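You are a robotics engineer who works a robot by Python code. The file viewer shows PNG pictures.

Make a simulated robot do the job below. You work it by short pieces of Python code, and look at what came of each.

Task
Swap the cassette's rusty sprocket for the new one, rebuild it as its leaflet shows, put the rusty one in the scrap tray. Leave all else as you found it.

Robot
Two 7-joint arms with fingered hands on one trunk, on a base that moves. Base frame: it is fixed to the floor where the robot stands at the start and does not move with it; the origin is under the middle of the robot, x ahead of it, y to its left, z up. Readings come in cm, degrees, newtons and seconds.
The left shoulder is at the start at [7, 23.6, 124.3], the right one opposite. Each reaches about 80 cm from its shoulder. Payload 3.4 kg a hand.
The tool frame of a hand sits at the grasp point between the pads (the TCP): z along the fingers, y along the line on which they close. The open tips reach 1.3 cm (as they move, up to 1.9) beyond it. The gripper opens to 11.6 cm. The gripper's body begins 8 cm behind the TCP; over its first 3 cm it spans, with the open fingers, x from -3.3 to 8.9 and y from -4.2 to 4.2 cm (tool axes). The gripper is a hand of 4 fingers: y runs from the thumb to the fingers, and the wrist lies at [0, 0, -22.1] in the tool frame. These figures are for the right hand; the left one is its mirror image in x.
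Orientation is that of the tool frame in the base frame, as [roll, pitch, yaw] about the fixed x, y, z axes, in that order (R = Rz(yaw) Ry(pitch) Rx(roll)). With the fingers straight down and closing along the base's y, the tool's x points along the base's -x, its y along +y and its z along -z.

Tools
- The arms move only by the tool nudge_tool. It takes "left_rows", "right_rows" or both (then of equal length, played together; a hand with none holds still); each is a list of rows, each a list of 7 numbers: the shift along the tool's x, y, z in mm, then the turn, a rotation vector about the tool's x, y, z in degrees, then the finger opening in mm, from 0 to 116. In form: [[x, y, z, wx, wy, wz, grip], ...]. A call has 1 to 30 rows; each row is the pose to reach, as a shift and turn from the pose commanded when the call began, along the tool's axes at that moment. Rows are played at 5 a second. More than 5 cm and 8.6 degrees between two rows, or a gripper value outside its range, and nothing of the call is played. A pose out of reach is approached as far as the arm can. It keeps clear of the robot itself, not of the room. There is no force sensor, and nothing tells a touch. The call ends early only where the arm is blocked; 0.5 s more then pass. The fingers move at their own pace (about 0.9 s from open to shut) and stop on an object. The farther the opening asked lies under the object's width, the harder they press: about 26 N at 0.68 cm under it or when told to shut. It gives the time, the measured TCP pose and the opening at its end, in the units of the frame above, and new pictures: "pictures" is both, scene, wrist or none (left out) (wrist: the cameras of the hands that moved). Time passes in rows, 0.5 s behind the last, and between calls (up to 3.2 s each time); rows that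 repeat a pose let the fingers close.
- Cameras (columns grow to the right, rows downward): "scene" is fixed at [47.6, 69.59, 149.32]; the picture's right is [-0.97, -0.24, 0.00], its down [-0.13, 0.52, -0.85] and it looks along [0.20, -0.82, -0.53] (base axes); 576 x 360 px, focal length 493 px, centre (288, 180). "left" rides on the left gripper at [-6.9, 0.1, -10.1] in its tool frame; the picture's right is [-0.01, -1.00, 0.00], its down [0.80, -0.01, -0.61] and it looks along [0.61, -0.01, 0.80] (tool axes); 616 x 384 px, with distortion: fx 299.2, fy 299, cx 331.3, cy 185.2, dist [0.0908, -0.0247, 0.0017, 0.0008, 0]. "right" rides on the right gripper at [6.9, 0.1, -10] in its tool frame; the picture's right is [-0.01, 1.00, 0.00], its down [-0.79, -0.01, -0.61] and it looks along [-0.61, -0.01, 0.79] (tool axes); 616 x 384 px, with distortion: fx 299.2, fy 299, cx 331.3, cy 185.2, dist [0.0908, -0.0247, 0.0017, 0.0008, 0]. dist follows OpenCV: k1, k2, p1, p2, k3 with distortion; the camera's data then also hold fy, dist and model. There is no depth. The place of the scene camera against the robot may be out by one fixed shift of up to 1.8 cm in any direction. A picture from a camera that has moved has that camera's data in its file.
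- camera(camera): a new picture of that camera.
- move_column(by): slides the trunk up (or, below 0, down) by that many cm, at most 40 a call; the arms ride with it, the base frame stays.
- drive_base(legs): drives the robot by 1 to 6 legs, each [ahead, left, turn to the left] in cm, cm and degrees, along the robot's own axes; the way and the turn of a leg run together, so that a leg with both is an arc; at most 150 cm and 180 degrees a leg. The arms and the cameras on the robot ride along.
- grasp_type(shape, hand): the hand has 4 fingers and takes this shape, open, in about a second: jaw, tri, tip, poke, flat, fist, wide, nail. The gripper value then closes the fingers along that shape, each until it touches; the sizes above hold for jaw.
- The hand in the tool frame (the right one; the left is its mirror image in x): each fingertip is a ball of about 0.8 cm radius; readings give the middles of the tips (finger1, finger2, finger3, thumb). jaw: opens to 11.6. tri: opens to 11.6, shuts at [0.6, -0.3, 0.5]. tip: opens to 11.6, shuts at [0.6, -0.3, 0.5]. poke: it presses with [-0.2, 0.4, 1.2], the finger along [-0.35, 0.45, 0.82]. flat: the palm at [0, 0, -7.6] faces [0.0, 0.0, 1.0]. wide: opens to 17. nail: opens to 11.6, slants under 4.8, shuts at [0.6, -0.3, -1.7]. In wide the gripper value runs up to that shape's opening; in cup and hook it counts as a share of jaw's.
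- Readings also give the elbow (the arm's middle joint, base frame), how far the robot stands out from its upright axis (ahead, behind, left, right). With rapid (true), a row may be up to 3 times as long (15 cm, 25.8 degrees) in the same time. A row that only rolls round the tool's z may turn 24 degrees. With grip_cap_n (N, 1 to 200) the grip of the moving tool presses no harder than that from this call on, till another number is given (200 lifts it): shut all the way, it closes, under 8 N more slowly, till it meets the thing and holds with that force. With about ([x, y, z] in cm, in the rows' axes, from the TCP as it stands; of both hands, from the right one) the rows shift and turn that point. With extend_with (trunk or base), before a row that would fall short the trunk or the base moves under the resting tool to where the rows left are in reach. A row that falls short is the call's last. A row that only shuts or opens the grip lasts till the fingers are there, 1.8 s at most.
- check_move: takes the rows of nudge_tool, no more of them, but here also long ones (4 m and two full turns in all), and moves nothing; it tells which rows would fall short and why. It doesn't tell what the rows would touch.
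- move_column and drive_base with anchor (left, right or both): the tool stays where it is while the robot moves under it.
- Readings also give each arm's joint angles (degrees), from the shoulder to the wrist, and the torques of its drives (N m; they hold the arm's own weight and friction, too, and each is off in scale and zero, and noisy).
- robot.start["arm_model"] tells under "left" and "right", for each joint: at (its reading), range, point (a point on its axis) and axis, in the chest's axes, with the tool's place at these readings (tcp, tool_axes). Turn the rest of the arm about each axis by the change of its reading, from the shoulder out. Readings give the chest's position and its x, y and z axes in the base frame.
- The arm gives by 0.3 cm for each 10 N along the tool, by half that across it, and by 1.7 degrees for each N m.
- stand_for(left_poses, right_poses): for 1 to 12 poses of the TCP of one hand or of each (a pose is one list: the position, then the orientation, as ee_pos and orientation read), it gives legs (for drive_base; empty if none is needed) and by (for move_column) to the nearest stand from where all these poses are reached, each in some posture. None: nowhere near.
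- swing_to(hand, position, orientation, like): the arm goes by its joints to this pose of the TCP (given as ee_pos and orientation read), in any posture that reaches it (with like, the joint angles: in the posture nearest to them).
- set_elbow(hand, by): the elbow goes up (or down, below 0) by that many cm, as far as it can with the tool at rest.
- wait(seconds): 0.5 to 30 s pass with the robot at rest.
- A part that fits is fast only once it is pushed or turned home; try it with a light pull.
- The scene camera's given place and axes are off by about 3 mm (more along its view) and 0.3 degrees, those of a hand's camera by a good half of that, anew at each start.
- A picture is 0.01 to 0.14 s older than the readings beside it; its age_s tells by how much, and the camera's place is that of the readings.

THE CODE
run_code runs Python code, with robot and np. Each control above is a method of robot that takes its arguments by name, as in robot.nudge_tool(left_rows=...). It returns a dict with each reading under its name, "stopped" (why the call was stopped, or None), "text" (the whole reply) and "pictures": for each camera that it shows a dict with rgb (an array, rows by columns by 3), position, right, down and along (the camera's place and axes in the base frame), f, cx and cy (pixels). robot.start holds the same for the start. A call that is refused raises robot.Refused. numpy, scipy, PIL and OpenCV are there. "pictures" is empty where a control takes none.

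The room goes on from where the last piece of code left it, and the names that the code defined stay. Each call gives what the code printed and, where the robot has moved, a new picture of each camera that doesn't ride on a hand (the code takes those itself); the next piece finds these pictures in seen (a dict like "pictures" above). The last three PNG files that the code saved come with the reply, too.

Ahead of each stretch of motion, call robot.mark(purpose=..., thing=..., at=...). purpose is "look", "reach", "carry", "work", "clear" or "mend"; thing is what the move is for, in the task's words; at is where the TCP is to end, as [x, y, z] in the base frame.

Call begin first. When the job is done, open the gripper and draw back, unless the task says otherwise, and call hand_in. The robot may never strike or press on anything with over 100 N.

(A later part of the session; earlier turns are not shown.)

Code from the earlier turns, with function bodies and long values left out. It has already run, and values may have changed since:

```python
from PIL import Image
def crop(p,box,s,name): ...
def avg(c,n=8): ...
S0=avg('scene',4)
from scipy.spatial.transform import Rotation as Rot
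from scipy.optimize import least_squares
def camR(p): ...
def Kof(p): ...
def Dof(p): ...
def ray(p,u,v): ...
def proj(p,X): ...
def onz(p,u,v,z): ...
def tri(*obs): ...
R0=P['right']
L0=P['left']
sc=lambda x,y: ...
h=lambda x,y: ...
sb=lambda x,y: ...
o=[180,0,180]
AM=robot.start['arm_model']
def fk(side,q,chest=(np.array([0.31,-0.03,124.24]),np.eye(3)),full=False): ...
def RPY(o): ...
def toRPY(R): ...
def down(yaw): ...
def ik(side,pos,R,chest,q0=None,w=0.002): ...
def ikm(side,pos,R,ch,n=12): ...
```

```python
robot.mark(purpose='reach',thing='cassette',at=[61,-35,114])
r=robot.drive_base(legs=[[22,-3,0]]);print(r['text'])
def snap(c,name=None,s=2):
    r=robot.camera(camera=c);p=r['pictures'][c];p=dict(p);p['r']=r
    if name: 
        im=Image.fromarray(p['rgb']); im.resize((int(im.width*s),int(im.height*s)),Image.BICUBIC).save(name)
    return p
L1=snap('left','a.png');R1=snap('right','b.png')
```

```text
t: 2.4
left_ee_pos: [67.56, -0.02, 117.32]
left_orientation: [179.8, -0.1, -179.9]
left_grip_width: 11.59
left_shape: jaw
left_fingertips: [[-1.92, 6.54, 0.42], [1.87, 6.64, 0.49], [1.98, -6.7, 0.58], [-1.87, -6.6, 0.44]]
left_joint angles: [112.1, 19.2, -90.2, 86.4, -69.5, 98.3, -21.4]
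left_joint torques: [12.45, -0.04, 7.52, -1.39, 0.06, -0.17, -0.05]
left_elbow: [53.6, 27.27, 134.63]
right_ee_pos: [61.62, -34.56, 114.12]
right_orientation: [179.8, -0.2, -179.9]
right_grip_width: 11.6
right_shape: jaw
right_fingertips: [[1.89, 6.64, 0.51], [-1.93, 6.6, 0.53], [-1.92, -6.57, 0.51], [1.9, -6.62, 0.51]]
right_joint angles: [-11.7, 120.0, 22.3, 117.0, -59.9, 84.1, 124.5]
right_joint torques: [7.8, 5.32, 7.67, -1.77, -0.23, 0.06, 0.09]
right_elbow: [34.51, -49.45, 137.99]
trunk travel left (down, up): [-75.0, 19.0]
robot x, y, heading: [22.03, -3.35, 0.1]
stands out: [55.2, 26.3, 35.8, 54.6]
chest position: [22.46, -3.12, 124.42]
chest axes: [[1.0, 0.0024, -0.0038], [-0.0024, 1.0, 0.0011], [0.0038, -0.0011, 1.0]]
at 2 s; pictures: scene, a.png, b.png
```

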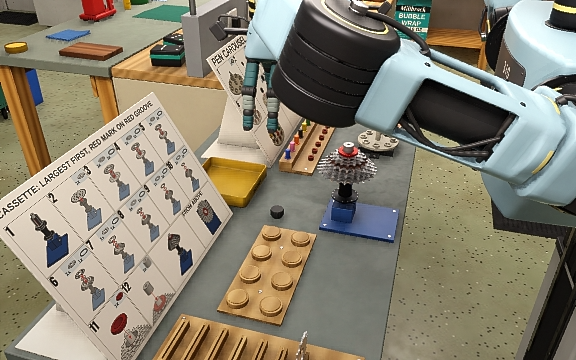

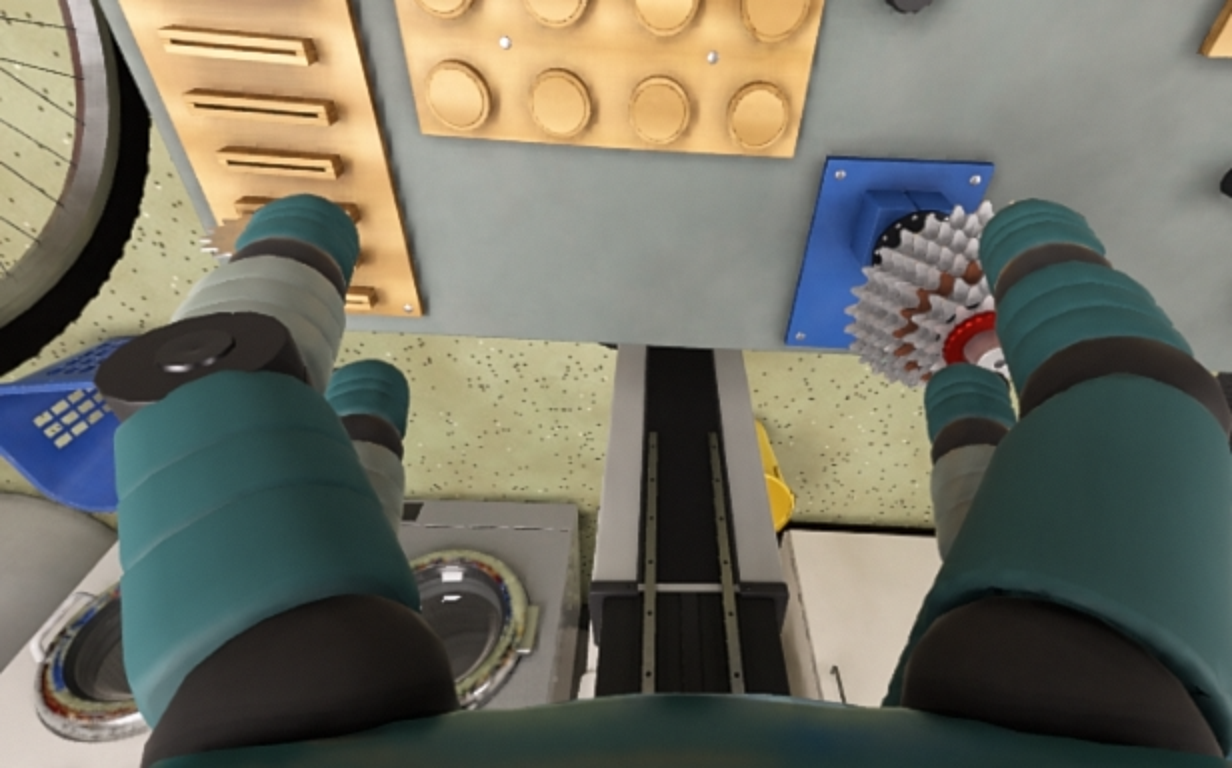

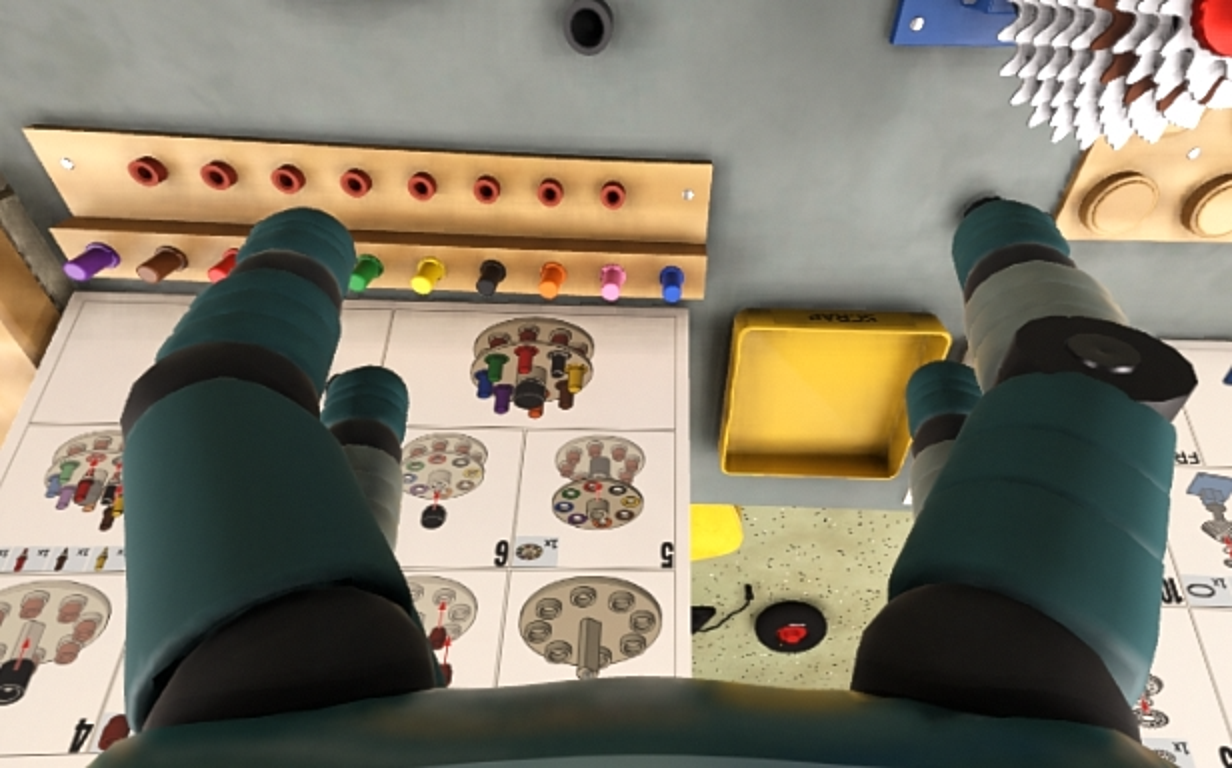

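```python
crop(R1,(490,0,616,85),9,'a.png');crop(L1,(410,85,520,200),9,'b.png');crop(L1,(70,0,220,170),6,'c.png')
print(tri((L1,*h(839,175)),(S0,*sc(222,898))), tri((L1,*h(975,180)),(R1,*h(918,24))))
print(onz(L1,*h(839,175),86.6),onz(L1,*h(975,180),86.6),onz(L1,*h(800,336),86.6),onz(R1,*h(918,24),86.6))
```

```text
(array([ 60.19, -11.81,  86.65]), [0.08, 0.08]) (array([ 59.92, -20.88,  86.61]), [0.06, 0.06])
[ 60.25 -11.78  86.6 ] [ 59.86 -20.86  86.6 ] [ 47.11 -11.21  86.6 ] [ 59.98 -20.91  86.6 ]
at 2 s; pictures: a.png, b.png, c.png
```

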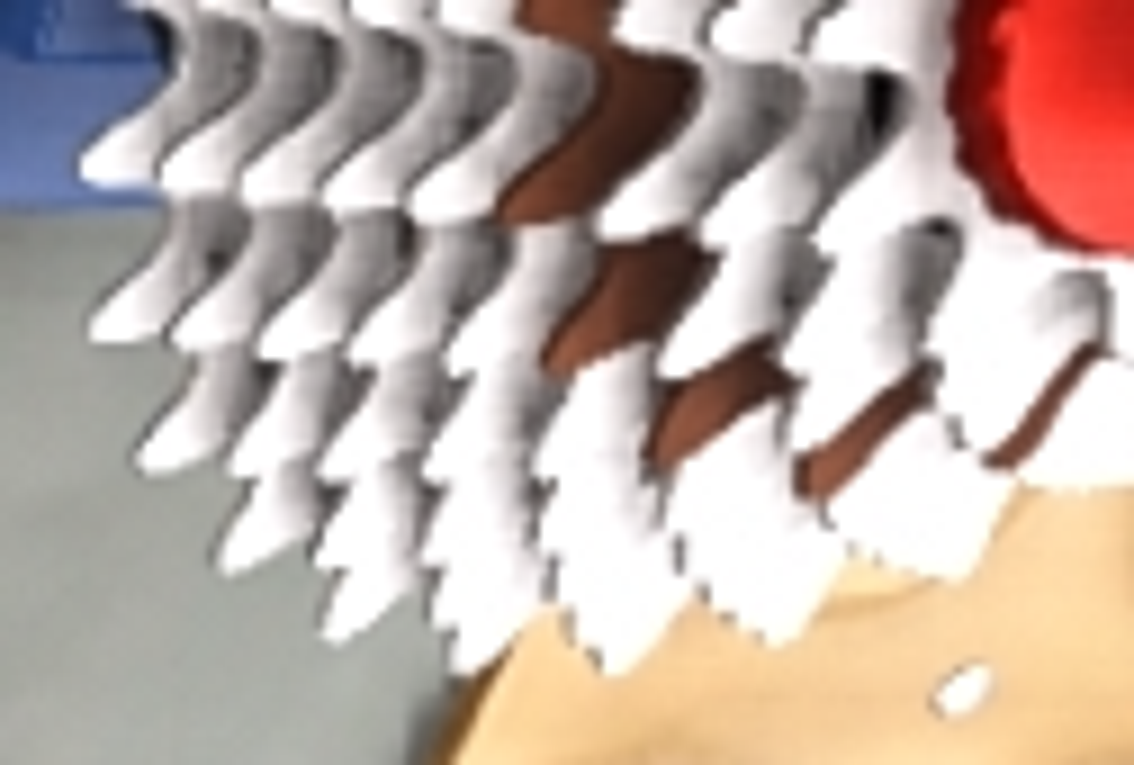

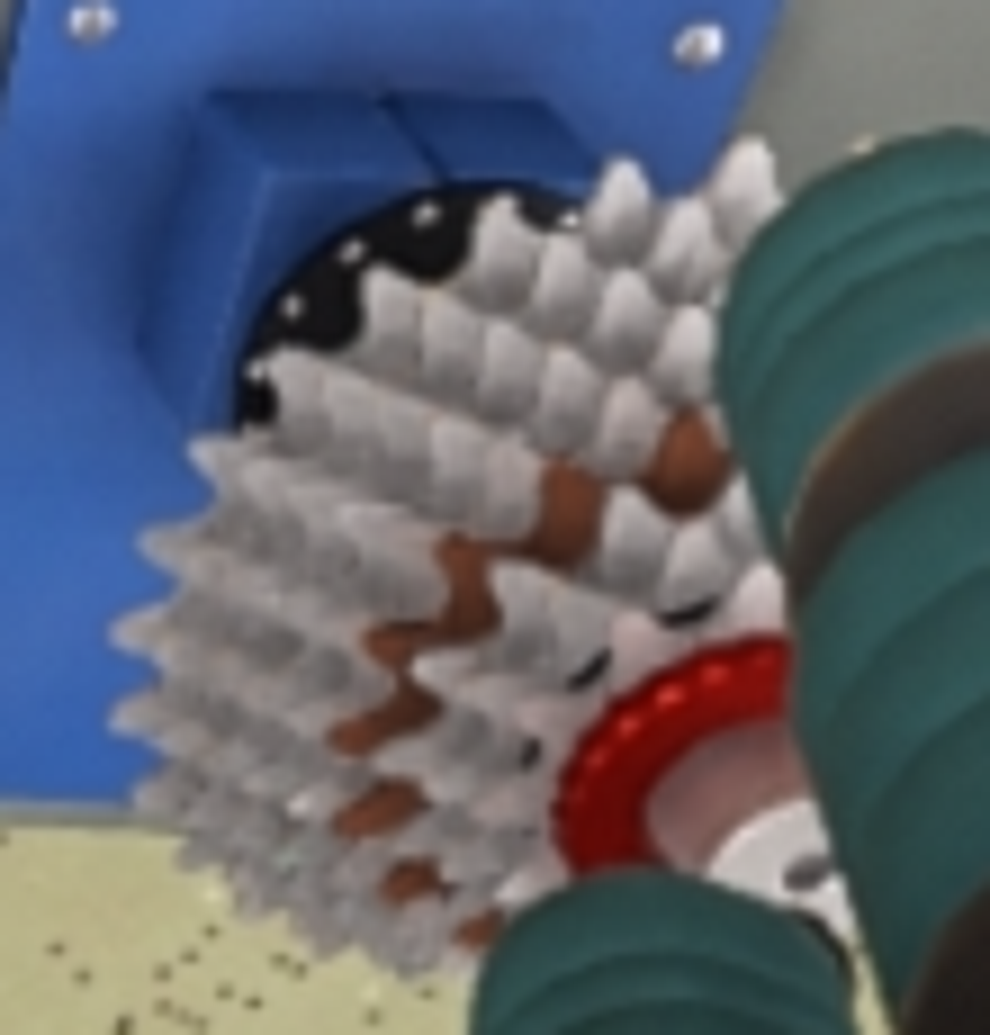

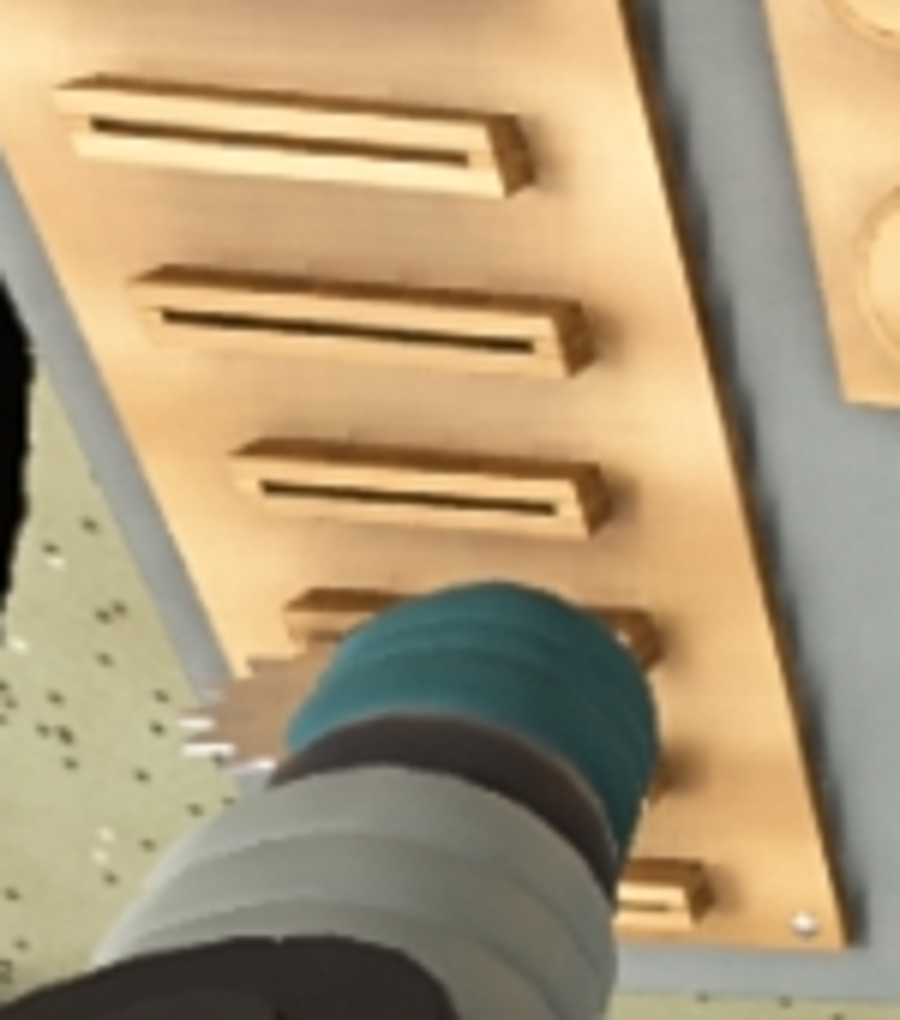

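```python
def chest(r): return (np.array(r['chest position']),np.array(r['chest axes']).T)
st=r
ch=chest(st);print(ch)
q0=np.array(st['right_joint angles'])
print(fk('right',q0,ch)[0],st['right_ee_pos'])
for yaw in [-90,-135]:
  for z in [114]:
    q1,e=ik('right',np.array([57,-16.2,z]),down(yaw),ch,[100,45,-80,115,-65,90,76]);print(q1,e)
    for s in np.linspace(0,1,11):
        p,Rt,pts=fk('right',q0+(q1-q0)*s,ch,True);print(round(s,1),p,Rt[:,2],'elb',pts[3],'wr',pts[5])
```

```text
(array([ 22.46,  -3.12, 124.42]), array([[ 1., -0.,  0.],
       [ 0.,  1., -0.],
       [-0.,  0.,  1.]]))
[ 61.18 -34.52 114.31] [61.62, -34.56, 114.12]
[105.48  48.   -82.33 124.85 -70.37  99.47  79.33] 0.0001821485885100726
0.0 [ 61.18 -34.52 114.31] [-0.  0. -1.] elb [ 34.84 -49.7  138.19] wr [ 61.23 -34.55 136.47]
0.1 [ 60.14 -36.68 114.3 ] [ 0.02  0.08 -1.  ] elb [ 32.08 -51.55 135.55] wr [ 59.64 -38.55 136.36]
0.2 [ 59.38 -37.09 113.64] [ 0.04  0.18 -0.98] elb [ 30.58 -52.9  132.26] wr [ 58.5  -41.1  135.41]
0.3 [ 59.08 -35.88 112.8 ] [ 0.04  0.28 -0.96] elb [ 30.46 -53.7  128.8 ] wr [ 58.12 -42.03 134.06]
0.4 [ 59.15 -33.36 112.2 ] [ 0.03  0.36 -0.93] elb [ 31.7  -53.93 125.65] wr [ 58.49 -41.31 132.86]
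0.5 [ 59.33 -29.94 112.05] [-0.    0.41 -0.91] elb [ 34.09 -53.61 123.29] wr [ 59.33 -39.06 132.24]
0.6 [ 59.32 -26.12 112.35] [-0.04  0.42 -0.9 ] elb [ 37.28 -52.76 122.07] wr [ 60.18 -35.5  132.4 ]
0.7 [ 58.96 -22.41 112.9 ] [-0.07  0.39 -0.92] elb [ 40.81 -51.41 122.19] wr [ 60.57 -31.01 133.25]
0.8 [ 58.27 -19.28 113.43] [-0.09  0.3  -0.95] elb [ 44.21 -49.61 123.69] wr [ 60.17 -25.98 134.46]
0.9 [ 57.5  -17.13 113.79] [-0.06  0.17 -0.98] elb [ 47.01 -47.44 126.45] wr [ 58.91 -20.9  135.57]
1.0 [ 57.  -16.2 114. ] [-0.  0. -1.] elb [ 48.82 -44.95 130.2 ] wr [ 56.99 -16.2  136.15]
[109.39  48.26 -86.34 124.84 -68.98  97.22 123.48] 0.0008109758097496867
0.0 [ 61.18 -34.52 114.31] [-0.  0. -1.] elb [ 34.84 -49.7  138.19] wr [ 61.23 -34.55 136.47]
0.1 [ 60.17 -36.68 114.32] [ 0.03  0.09 -1.  ] elb [ 32.01 -51.56 135.57] wr [ 59.6  -38.63 136.38]
0.2 [ 59.44 -37.04 113.68] [ 0.04  0.19 -0.98] elb [ 30.47 -52.9  132.27] wr [ 58.45 -41.21 135.41]
0.3 [ 59.19 -35.73 112.88] [ 0.05  0.29 -0.96] elb [ 30.37 -53.7  128.8 ] wr [ 58.07 -42.13 134.05]
0.4 [ 59.31 -33.07 112.33] [ 0.04  0.37 -0.93] elb [ 31.66 -53.94 125.68] wr [ 58.48 -41.35 132.86]
0.5 [ 59.5  -29.53 112.25] [ 0.01  0.43 -0.9 ] elb [ 34.11 -53.62 123.4 ] wr [ 59.35 -39.   132.27]
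0.6 [ 59.45 -25.61 112.6 ] [-0.03  0.44 -0.9 ] elb [ 37.34 -52.76 122.32] wr [ 60.2  -35.35 132.48]
0.7 [ 59.01 -21.87 113.16] [-0.07  0.4  -0.91] elb [ 40.87 -51.41 122.63] wr [ 60.57 -30.78 133.38]
0.8 [ 58.25 -18.81 113.64] [-0.08  0.31 -0.95] elb [ 44.19 -49.63 124.36] wr [ 60.12 -25.74 134.59]
0.9 [ 57.46 -16.83 113.89] [-0.06  0.18 -0.98] elb [ 46.82 -47.48 127.36] wr [ 58.84 -20.73 135.65]
1.0 [ 57.  -16.2 114. ] [-0.  0. -1.] elb [ 48.39 -45.03 131.31] wr [ 56.99 -16.2  136.15]
at 2 s; pictures: none, as the robot has not moved
```

```python
from scipy.spatial.transform import Slerp
st=r
def pose(side,r=None):
    r=r or st
    return np.array(r[side+'_ee_pos'],float),RPY(r[side+'_orientation'])
G={'left':116,'right':116}
def mkrows(side,wps,step=3.5,rstep=8.0,ease=True,base=None):
    """wps: list of (pos,R,grip[,step]); one flowing polyline from the present pose"""
    p0,R0_=base or pose(side)
    Ps=[p0];Rs=[R0_];gs=[G[side]];T=[0.]
    for w in wps:
        p=np.array(w[0],float) if w[0] is not None else Ps[-1];R=w[1] if w[1] is not None else Rs[-1];g=w[2] if w[2] is not None else gs[-1]
        s=w[3] if len(w)>3 else step
        d=max(np.linalg.norm(p-Ps[-1])/s,np.degrees(Rot.from_matrix(Rs[-1].T@R).magnitude())/rstep,1e-3)
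        Ps.append(p);Rs.append(R);gs.append(g);T.append(T[-1]+d)
    T=np.array(T);tot=T[-1]
    if ease and tot>2:
        n=int(np.ceil(tot+1));w=np.ones(n);w[0]=w[-1]=.5;ts=np.cumsum(w)/w.sum()*tot
    else:
        n=max(1,int(np.ceil(tot-1e-6)));ts=np.arange(1,n+1)/n*tot
    ts=np.minimum(ts,tot);sl=Slerp(T,Rot.from_matrix(np.array(Rs)));rows=[]
    for t in ts:
        p=np.array([np.interp(t,T,np.array(Ps)[:,i]) for i in range(3)]);R=sl(t).as_matrix()
        rows.append([*(R0_.T@(p-p0)*10),*np.degrees(Rot.from_matrix(R0_.T@R).as_rotvec()),float(np.interp(t,T,gs))])
    return [[round(float(x),3) for x in row] for row in rows]
def show(r,side):
    print(side,'t',r['t'],'pos',r[side+'_ee_pos'],'ori',r[side+'_orientation'],'w',r[side+'_grip_width'],'q',r[side+'_joint angles'],'stopped',r['stopped'])
def play(left=None,right=None,**kw):
    global st
    if left and right:
        n=max(len(left),len(right));left=left+[left[-1]]*(n-len(left));right=right+[right[-1]]*(n-len(right))
    a={}
    if left:a['left_rows']=left
    if right:a['right_rows']=right
    st=robot.nudge_tool(**a,pictures='none',**kw)
    for s,x in (('left',left),('right',right)):
        if x: G[s]=x[-1][6];show(st,s)
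    if st['stopped']: print(st['text'])
    return st
def go(side,wps,step=3.5,rstep=8.0,ease=True,**kw):
    return play(**{side:mkrows(side,wps,step,rstep,ease)},**kw)
robot.mark(purpose='reach',thing='new sprocket',at=[65,24,104])
go('left',[([65,24,104],down(180),116)])
L2=snap('left','a.png')
robot.mark(purpose='reach',thing='end cap',at=[57,-16.2,114])
st=robot.swing_to(hand='right',position=[57,-16.2,114],orientation=[180,0,-90],like=[105,48,-82,125,-70,99,79]);show(st,'right')
R2=snap('right','b.png')
```

```text
left t 5.4 pos [64.79, 24.2, 104.15] ori [179.8, 0.0, -179.9] w 11.59 q [100.7, 67.0, -98.7, 115.3, -85.8, 89.3, -42.1] stopped None
right t 9.2 pos [57.06, -16.31, 113.96] ori [180.0, -0.1, -90.0] w 11.6 q [102.8, 48.0, -79.7, 125.3, -71.5, 100.9, 79.9] stopped None
at 9 s; pictures: scene, a.png, b.png
```

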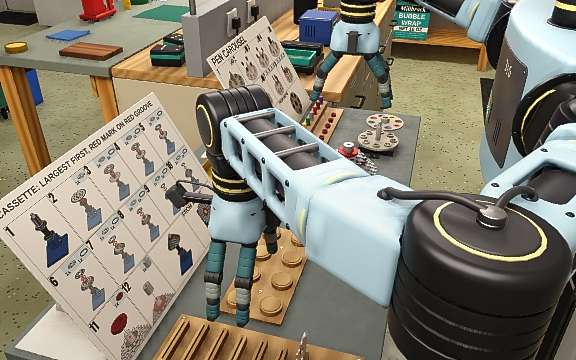

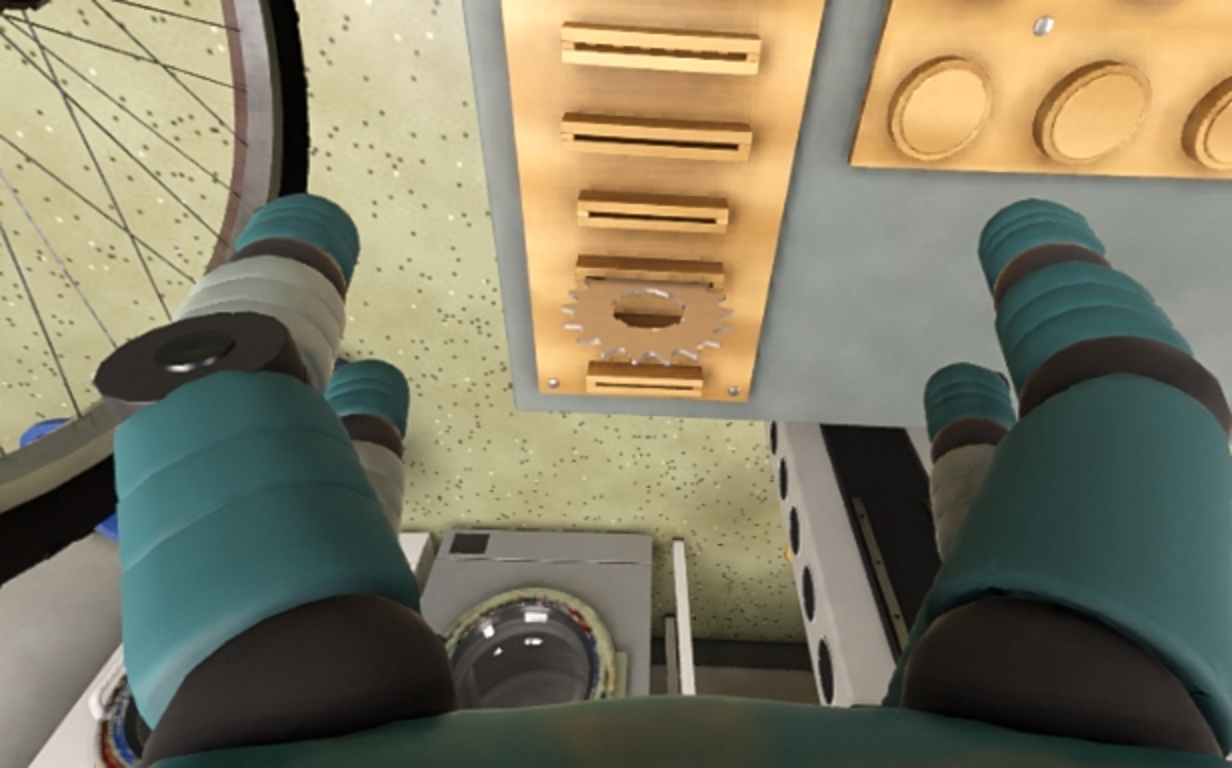

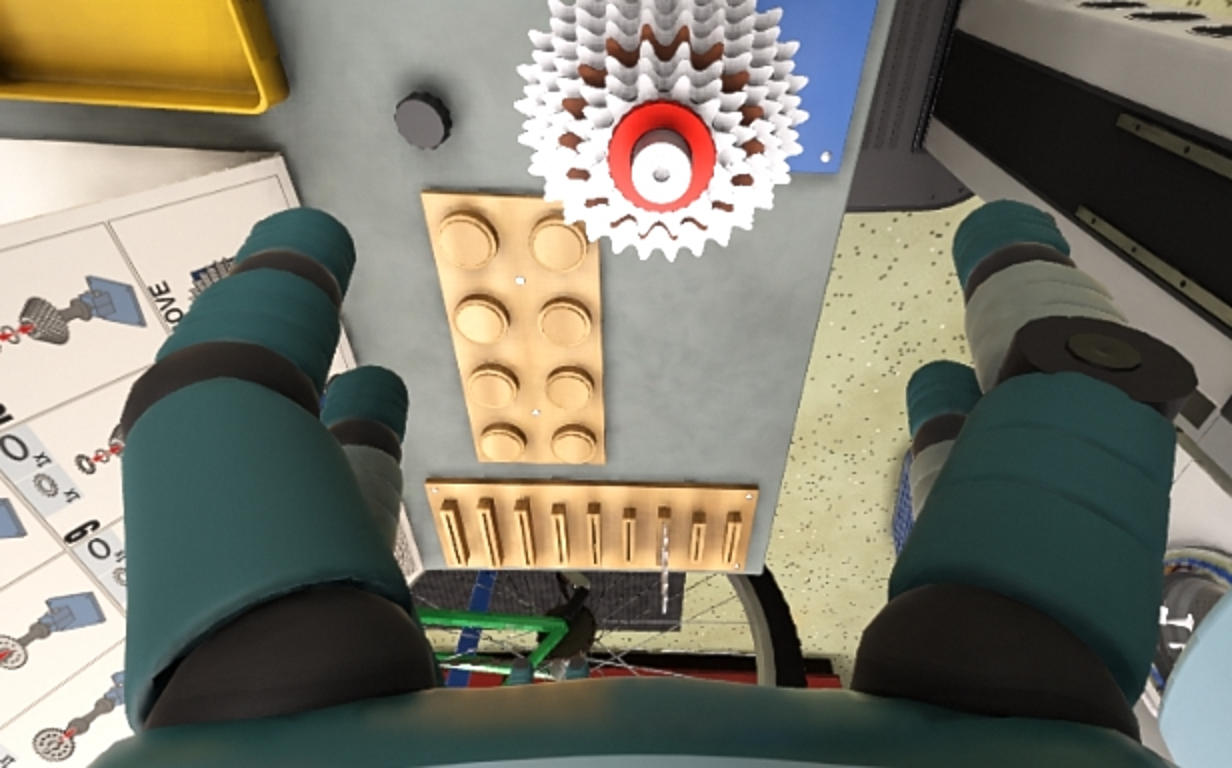

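```python
R2=avg('right',4);L2=avg('left',4)
crop(R2,(250,0,410,140),8,'a.png');crop(L2,(270,115,380,205),10,'b.png');crop(R2,(0,60,220,384),4,'c.png')
```

```text
std 5.860228464646458
std 2.8856015054843303
at 9 s; pictures: a.png, b.png, c.png
```

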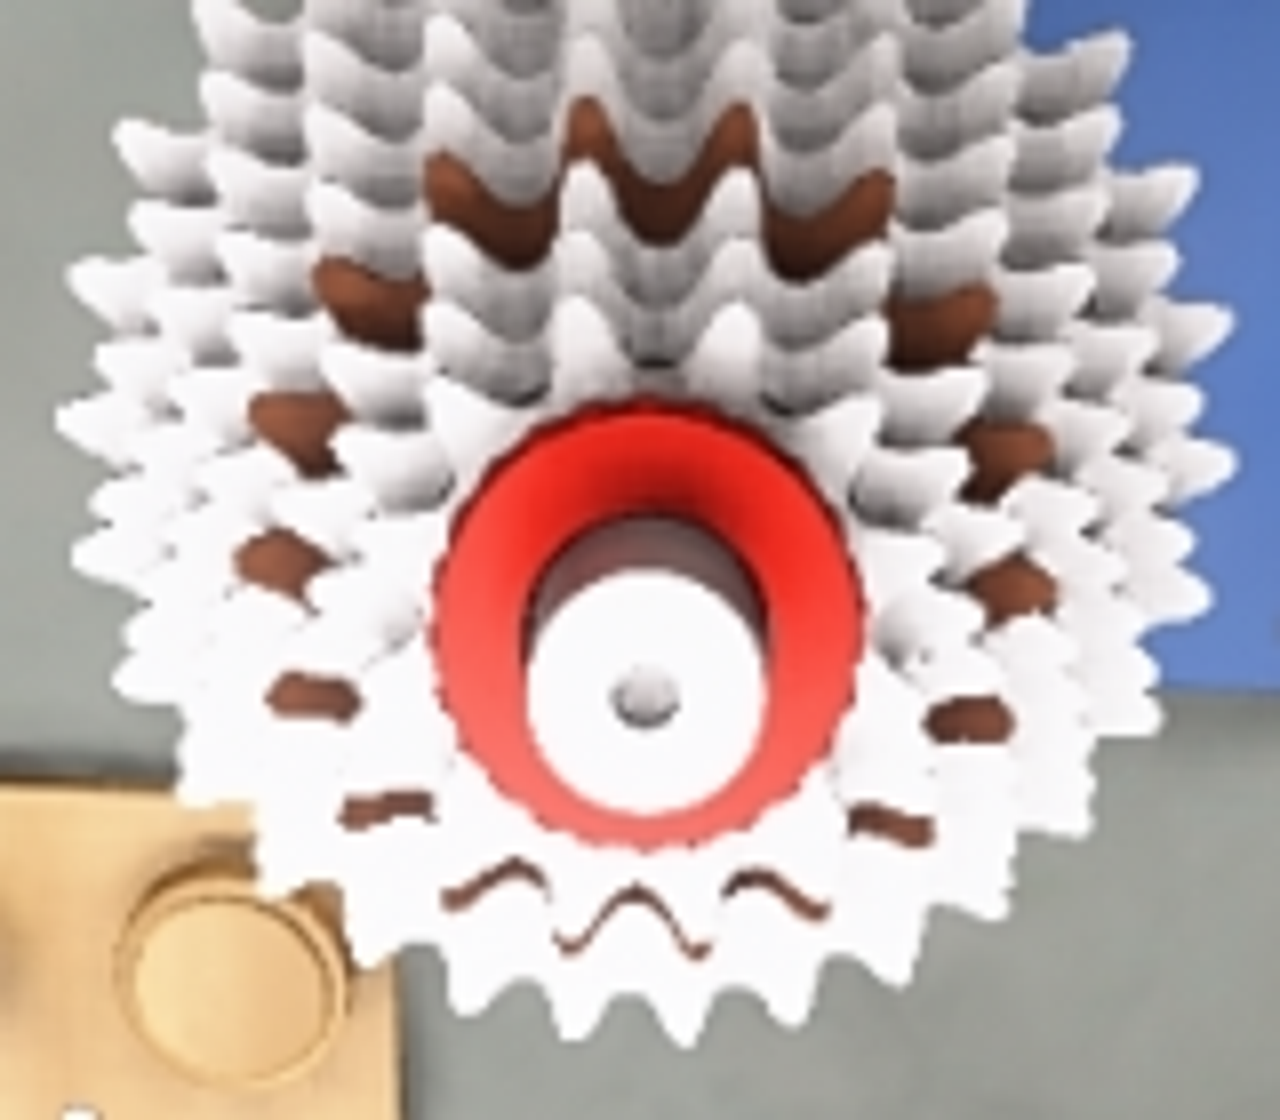

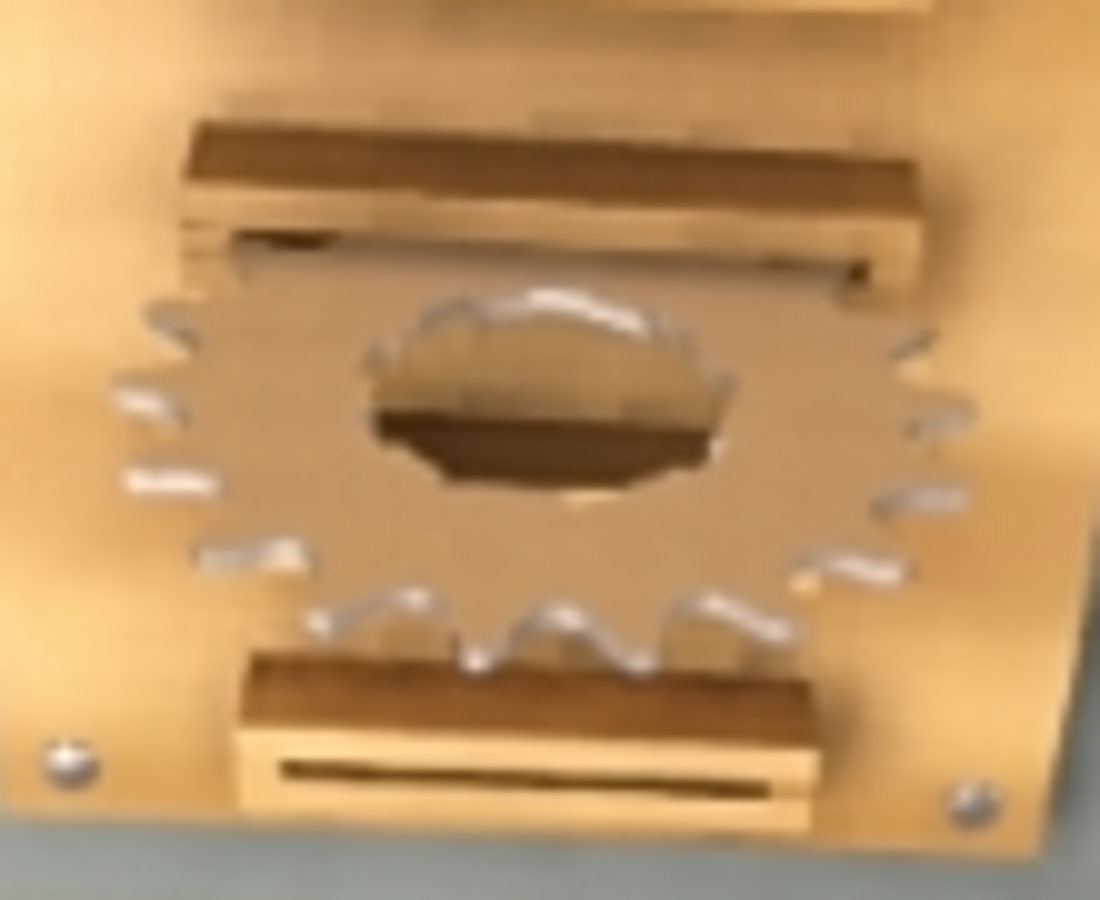

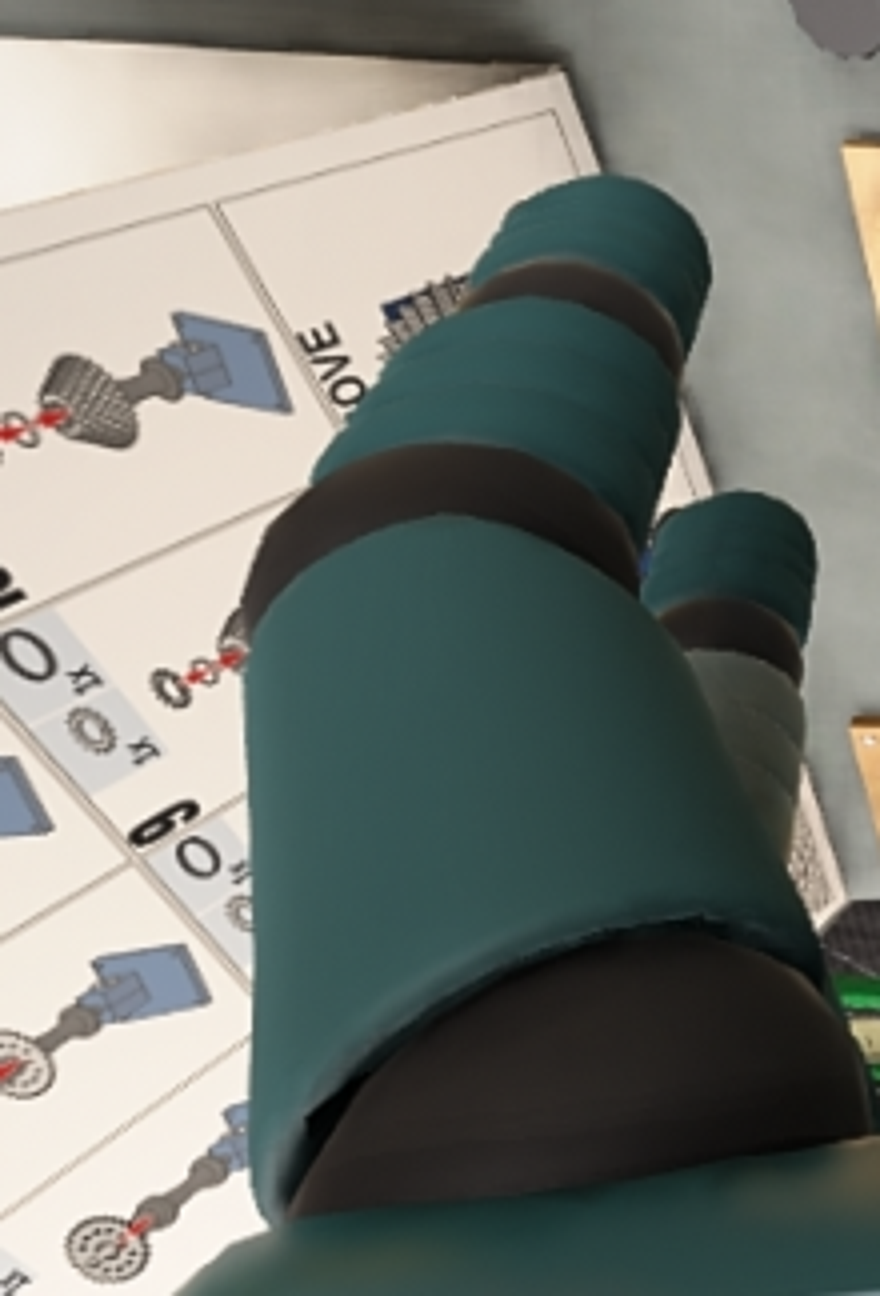

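```python
def cp(x0,y0,s,L): return [(x0+x/s-.5,y0+y/s-.5) for x,y in L]
NT=[28,26,24,22,20,18,16,14,12]
obs=[(R2,0,cp(250,0,8,[(118,125),(68,268),(58,420),(75,560),(115,688),(183,800),(265,892),(365,965),(465,1015),(572,1040),(687,1045),(797,1025),(903,985),(1003,915),(1088,832),(1160,728),(1208,602),(1235,463),(1233,318),(1197,172),(1125,38)])),
(R2,5,cp(250,0,8,[(585,100),(742,105),(890,175),(990,290),(1050,440),(1055,590),(1012,720),(932,832),(827,912),(703,953),(563,947),(443,902),(343,817),(268,697),(236,565),(252,410),(318,262),(430,158)])),
(R2,6,cp(250,0,8,[(580,165),(742,172),(432,232),(885,245),(327,352),(982,375)])),
(R2,7,cp(250,0,8,[(575,235),(745,240),(432,312),(882,325),(335,457),(968,472)])),
(R2,8,cp(250,0,8,[(572,302),(742,307),(432,385),(875,402)])),
(L1,5,cp(410,85,9,[(690,410),(548,460),(440,538),(365,640),(332,742),(335,828),(385,885)])),
(L1,0,cp(410,85,9,[(752,138),(622,160),(505,197),(372,268),(270,352),(192,442),(140,540),(110,632),(112,718),(135,800)])),
(R1,0,cp(490,0,9,[(82,172),(90,330),(138,462),(222,570),(326,635),(460,670),(612,670),(775,640),(960,578)])),
(R1,5,cp(490,0,9,[(502,212),(547,368),(655,465),(810,492),(990,462)])),
(R1,6,cp(490,0,9,[(600,228),(665,370)])),(R1,7,cp(490,0,9,[(705,235),(785,368)])),(R1,8,cp(490,0,9,[(818,245)]))]
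def tips(c,z,N,rad,phi):
    a=np.radians(phi+(np.arange(N)+.5)*360/N);return np.c_[c[0]+rad*np.cos(a),c[1]+rad*np.sin(a),np.full(N,z)]
def res(x):
    out=[]
    for p,k,U in obs:
        off=x[7:10] if p is L1 else x[10:13] if p is R1 else np.zeros(3)
        T=proj(p,tips(x[:2],x[2]+k*x[3],NT[k],NT[k]*x[4]+x[5],x[6])+off)
        for u in U:
            d=T-u;out+=list(d[np.argmin((d**2).sum(1))])
    return np.r_[out,x[7:]/0.15*0.5]
best=None
for z0 in [97.3,97.8,98.3]:
  for dz in [.43,.5]:
    s=least_squares(res,np.r_[57,-16.2,z0,dz,.2021,.3,87.6,np.zeros(6)],loss='soft_l1');
    if best is None or s.cost<best.cost:best=s
print(np.round(best.x,3).tolist(),best.cost,np.std(best.fun))
HX=best.x.copy()
for p,(u,v) in [(R2,cp(250,0,8,[(647,697)])[0])]:
    print(tri((p,u,v),(S0,*sc(437,175)),(L1,*cp(410,85,9,[(810,872)])[0])))
    for z in [103.4,103.6,103.8,104]:print(onz(p,u,v,z),[onz(p,*q,z) for q in cp(250,0,8,[(527,697),(767,697),(650,568),(645,815)])])
for z in [102,102.2,102.4,102.6]:print('lock',[onz(R2,*q,z) for q in cp(250,0,8,[(433,630),(866,630),(650,412),(650,850)])])
```

```text
[57.061, -16.047, 98.213, 0.422, 0.205, 0.24, 87.512, 0.069, -0.126, 0.023, 0.116, -0.188, -0.177] 15.669324066173079 0.452686819312878
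(array([ 57.01, -16.15, 103.72]), [0.07, 0.16, 0.12])
[ 57.05 -15.98 103.4 ] [array([ 58.09, -15.99, 103.4 ]), array([ 56.02, -15.97, 103.4 ]), array([ 57.02, -17.05, 103.4 ]), array([ 57.08, -14.93, 103.4 ])]
[ 57.05 -16.05 103.6 ] [array([ 58.08, -16.06, 103.6 ]), array([ 56.02, -16.04, 103.6 ]), array([ 57.02, -17.11, 103.6 ]), array([ 57.08, -15.01, 103.6 ])]
[ 57.05 -16.12 103.8 ] [array([ 58.07, -16.13, 103.8 ]), array([ 56.03, -16.11, 103.8 ]), array([ 57.02, -17.17, 103.8 ]), array([ 57.08, -15.09, 103.8 ])]
[ 57.05 -16.19 104.  ] [array([ 58.06, -16.19, 104.  ]), array([ 56.04, -16.18, 104.  ]), array([ 57.02, -17.23, 104.  ]), array([ 57.08, -15.17, 104.  ])]
lock [array([ 59.  , -16.11, 102.  ]), array([ 55.07, -16.08, 102.  ]), array([ 57.01, -17.91, 102.  ]), array([ 57.05, -14.03, 102.  ])]
lock [array([ 58.98, -16.17, 102.2 ]), array([ 55.09, -16.14, 102.2 ]), array([ 57.01, -17.96, 102.2 ]), array([ 57.04, -14.11, 102.2 ])]
lock [array([ 58.96, -16.23, 102.4 ]), array([ 55.1 , -16.21, 102.4 ]), array([ 57.01, -18.01, 102.4 ]), array([ 57.04, -14.2 , 102.4 ])]
lock [array([ 58.94, -16.3 , 102.6 ]), array([ 55.12, -16.27, 102.6 ]), array([ 57.01, -18.05, 102.6 ]), array([ 57.04, -14.28, 102.6 ])]
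at 9 s; pictures: none, as the robot has not moved
```

```python
AX=np.array([57.05,-16.08])
robot.mark(purpose='reach',thing='end cap',at=[56.75,-15.5,103.6])
st=robot.grasp_type(shape='tip',hand='right');print(st['right_fingertips'],st['right_grip_width'])
go('right',[([56.75,-15.48,106.5],down(-90),38)],step=2)
print(st['right_fingertips'])
R3=snap('right','a.png');print(R3['r']['right_fingertips'],R3['r']['right_grip_width'])
```

```text
[[1.89, 6.64, 0.51], [-1.93, 6.6, 0.53], [-1.92, -6.57, 0.51], [1.9, -6.62, 0.51]] 11.6
right t 11.6 pos [56.69, -15.4, 106.58] ori [180.0, -0.1, -90.0] w 4.2 q [94.8, 48.2, -86.1, 129.9, -83.0, 93.7, 82.1] stopped None
[[1.95, 3.13, 0.51], [-1.97, 3.07, 0.5], [-1.9, -3.1, 0.49], [1.92, -2.96, 0.5]]
Traceback (most recent call last):
  File "code14", line 7, in <module>
    R3=snap('right','a.png');print(R3['r']['right_fingertips'],R3['r']['right_grip_width'])
                                   ~~~~~~~^^^^^^^^^^^^^^^^^^^^
KeyError: 'right_fingertips'
at 12 s; pictures: scene, a.png
```

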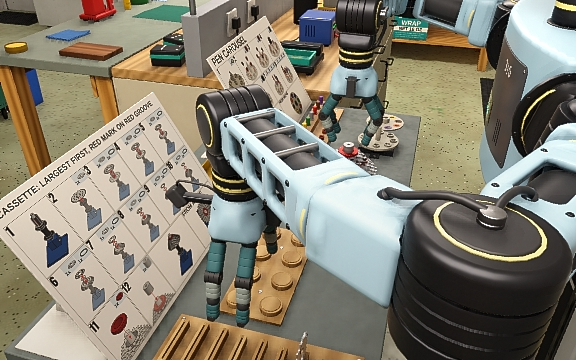

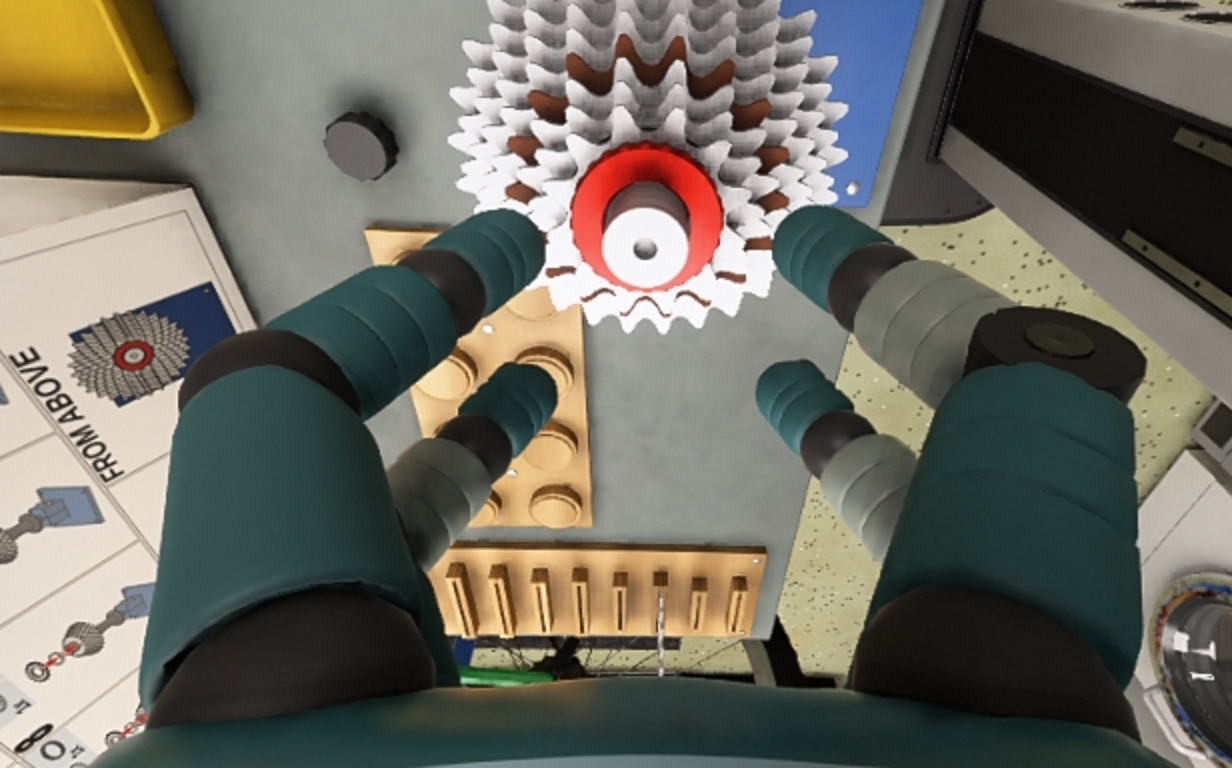

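```python
print(onz(R3,*h(645,248),103.65),[onz(R3,*h(*q),102.1) for q in [(570,218),(723,218)]])
robot.mark(purpose='reach',thing='end cap',at=[57.05,-14.2,103.6])
go('right',[([57.05,-14.18,105.2],down(-90),34),([57.05,-14.18,103.6],down(-90),34)],step=1.2)
print(st['right_fingertips'])
R4=snap('right','a.png');print(onz(R4,*h(645,248),103.65))
```

```text
[ 57.05 -16.07 103.65] [array([ 58.99, -16.16, 102.1 ]), array([ 55.1 , -16.13, 102.1 ])]
right t 13.0 pos [57.02, -14.2, 103.64] ori [180.0, -0.1, -90.0] w 3.39 q [91.6, 45.4, -89.1, 128.6, -88.0, 91.0, 83.3] stopped None
[[1.94, 2.5, 0.54], [-1.81, 2.46, 0.5], [-1.9, -2.48, 0.54], [1.91, -2.47, 0.42]]
[ 57.36 -16.27 103.65]
at 13 s; pictures: scene, a.png
```

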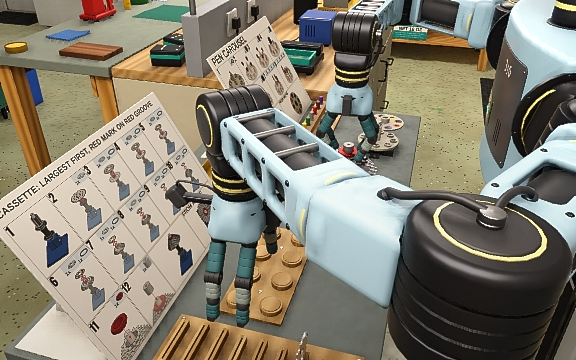

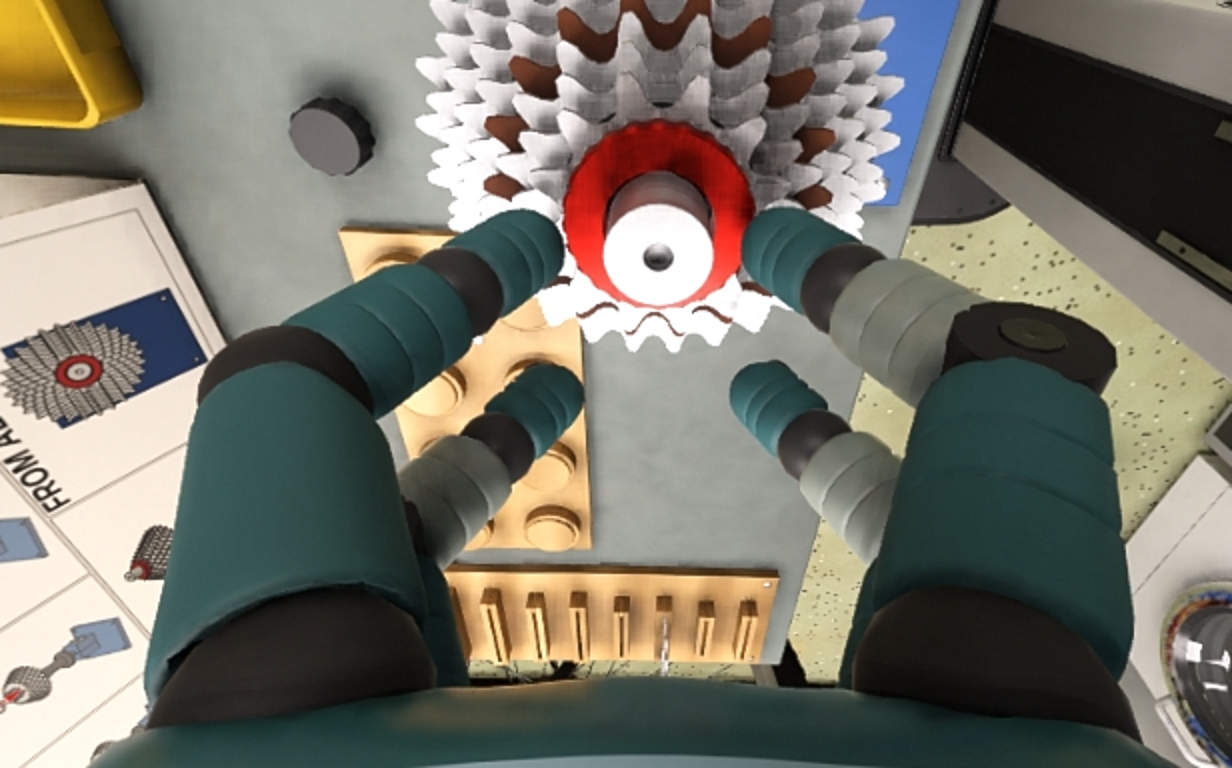

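```python
def rel(side,moves,**kw):
    """moves: list of (dx,dy,dz [cm, base], dyaw [deg about base z], grip); cumulative from the commanded pose"""
    return play(**{side:relrows(side,moves)},**kw)
def relrows(side,moves):
    p,R=pose(side);rows=[]
    for m in moves:
        rows.append([*(R.T@np.array(m[:3],float)*10),*(R.T@np.array([0,0,m[3]],float)),m[4]])
    return [[round(float(x),3) for x in row] for row in rows]
print(onz(R4,*h(657,257),103.65))
rel('right',[(0,0.06,0,0,10),(0,0.06,0,0,10),(0,0.06,0,0,10)],grip_cap_n=20)
print(st['right_fingertips'],st['right_joint torques'])
R5=snap('right','a.png')
robot.mark(purpose='work',thing='end cap',at=[57.05,-14.2,106.6])
rel('right',[(0,0,z,0,10) for z in [.2,.5,.9,1.4,2,2.6,3]])
print(st['right_fingertips'],st['right_joint torques'])
R6=snap('right','b.png')
```

```text
[ 57.14 -16.09 103.65]
right t 14.3 pos [57.05, -14.17, 103.65] ori [179.9, -0.1, -89.9] w 1.82 q [91.6, 45.3, -89.1, 128.4, -87.9, 91.0, 83.2] stopped None
[[1.9, 1.99, 0.38], [-1.82, 0.52, 0.06], [-1.86, -0.54, 0.0], [1.93, -1.63, 0.36]] [9.67, -0.98, 8.29, -0.21, -0.1, -0.06, 0.04]
right t 16.3 pos [56.94, -14.17, 106.62] ori [-179.9, 0.1, -90.0] w 1.13 q [97.5, 45.4, -88.2, 128.0, -81.7, 92.2, 82.9] stopped None
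[[1.82, 0.48, -0.02], [-1.91, 0.6, 0.09], [-1.91, -0.7, 0.16], [1.9, -0.87, 0.18]] [10.32, -1.14, 8.68, -0.38, -0.22, 0.0, 0.09]
at 16 s; pictures: scene, a.png, b.png
```

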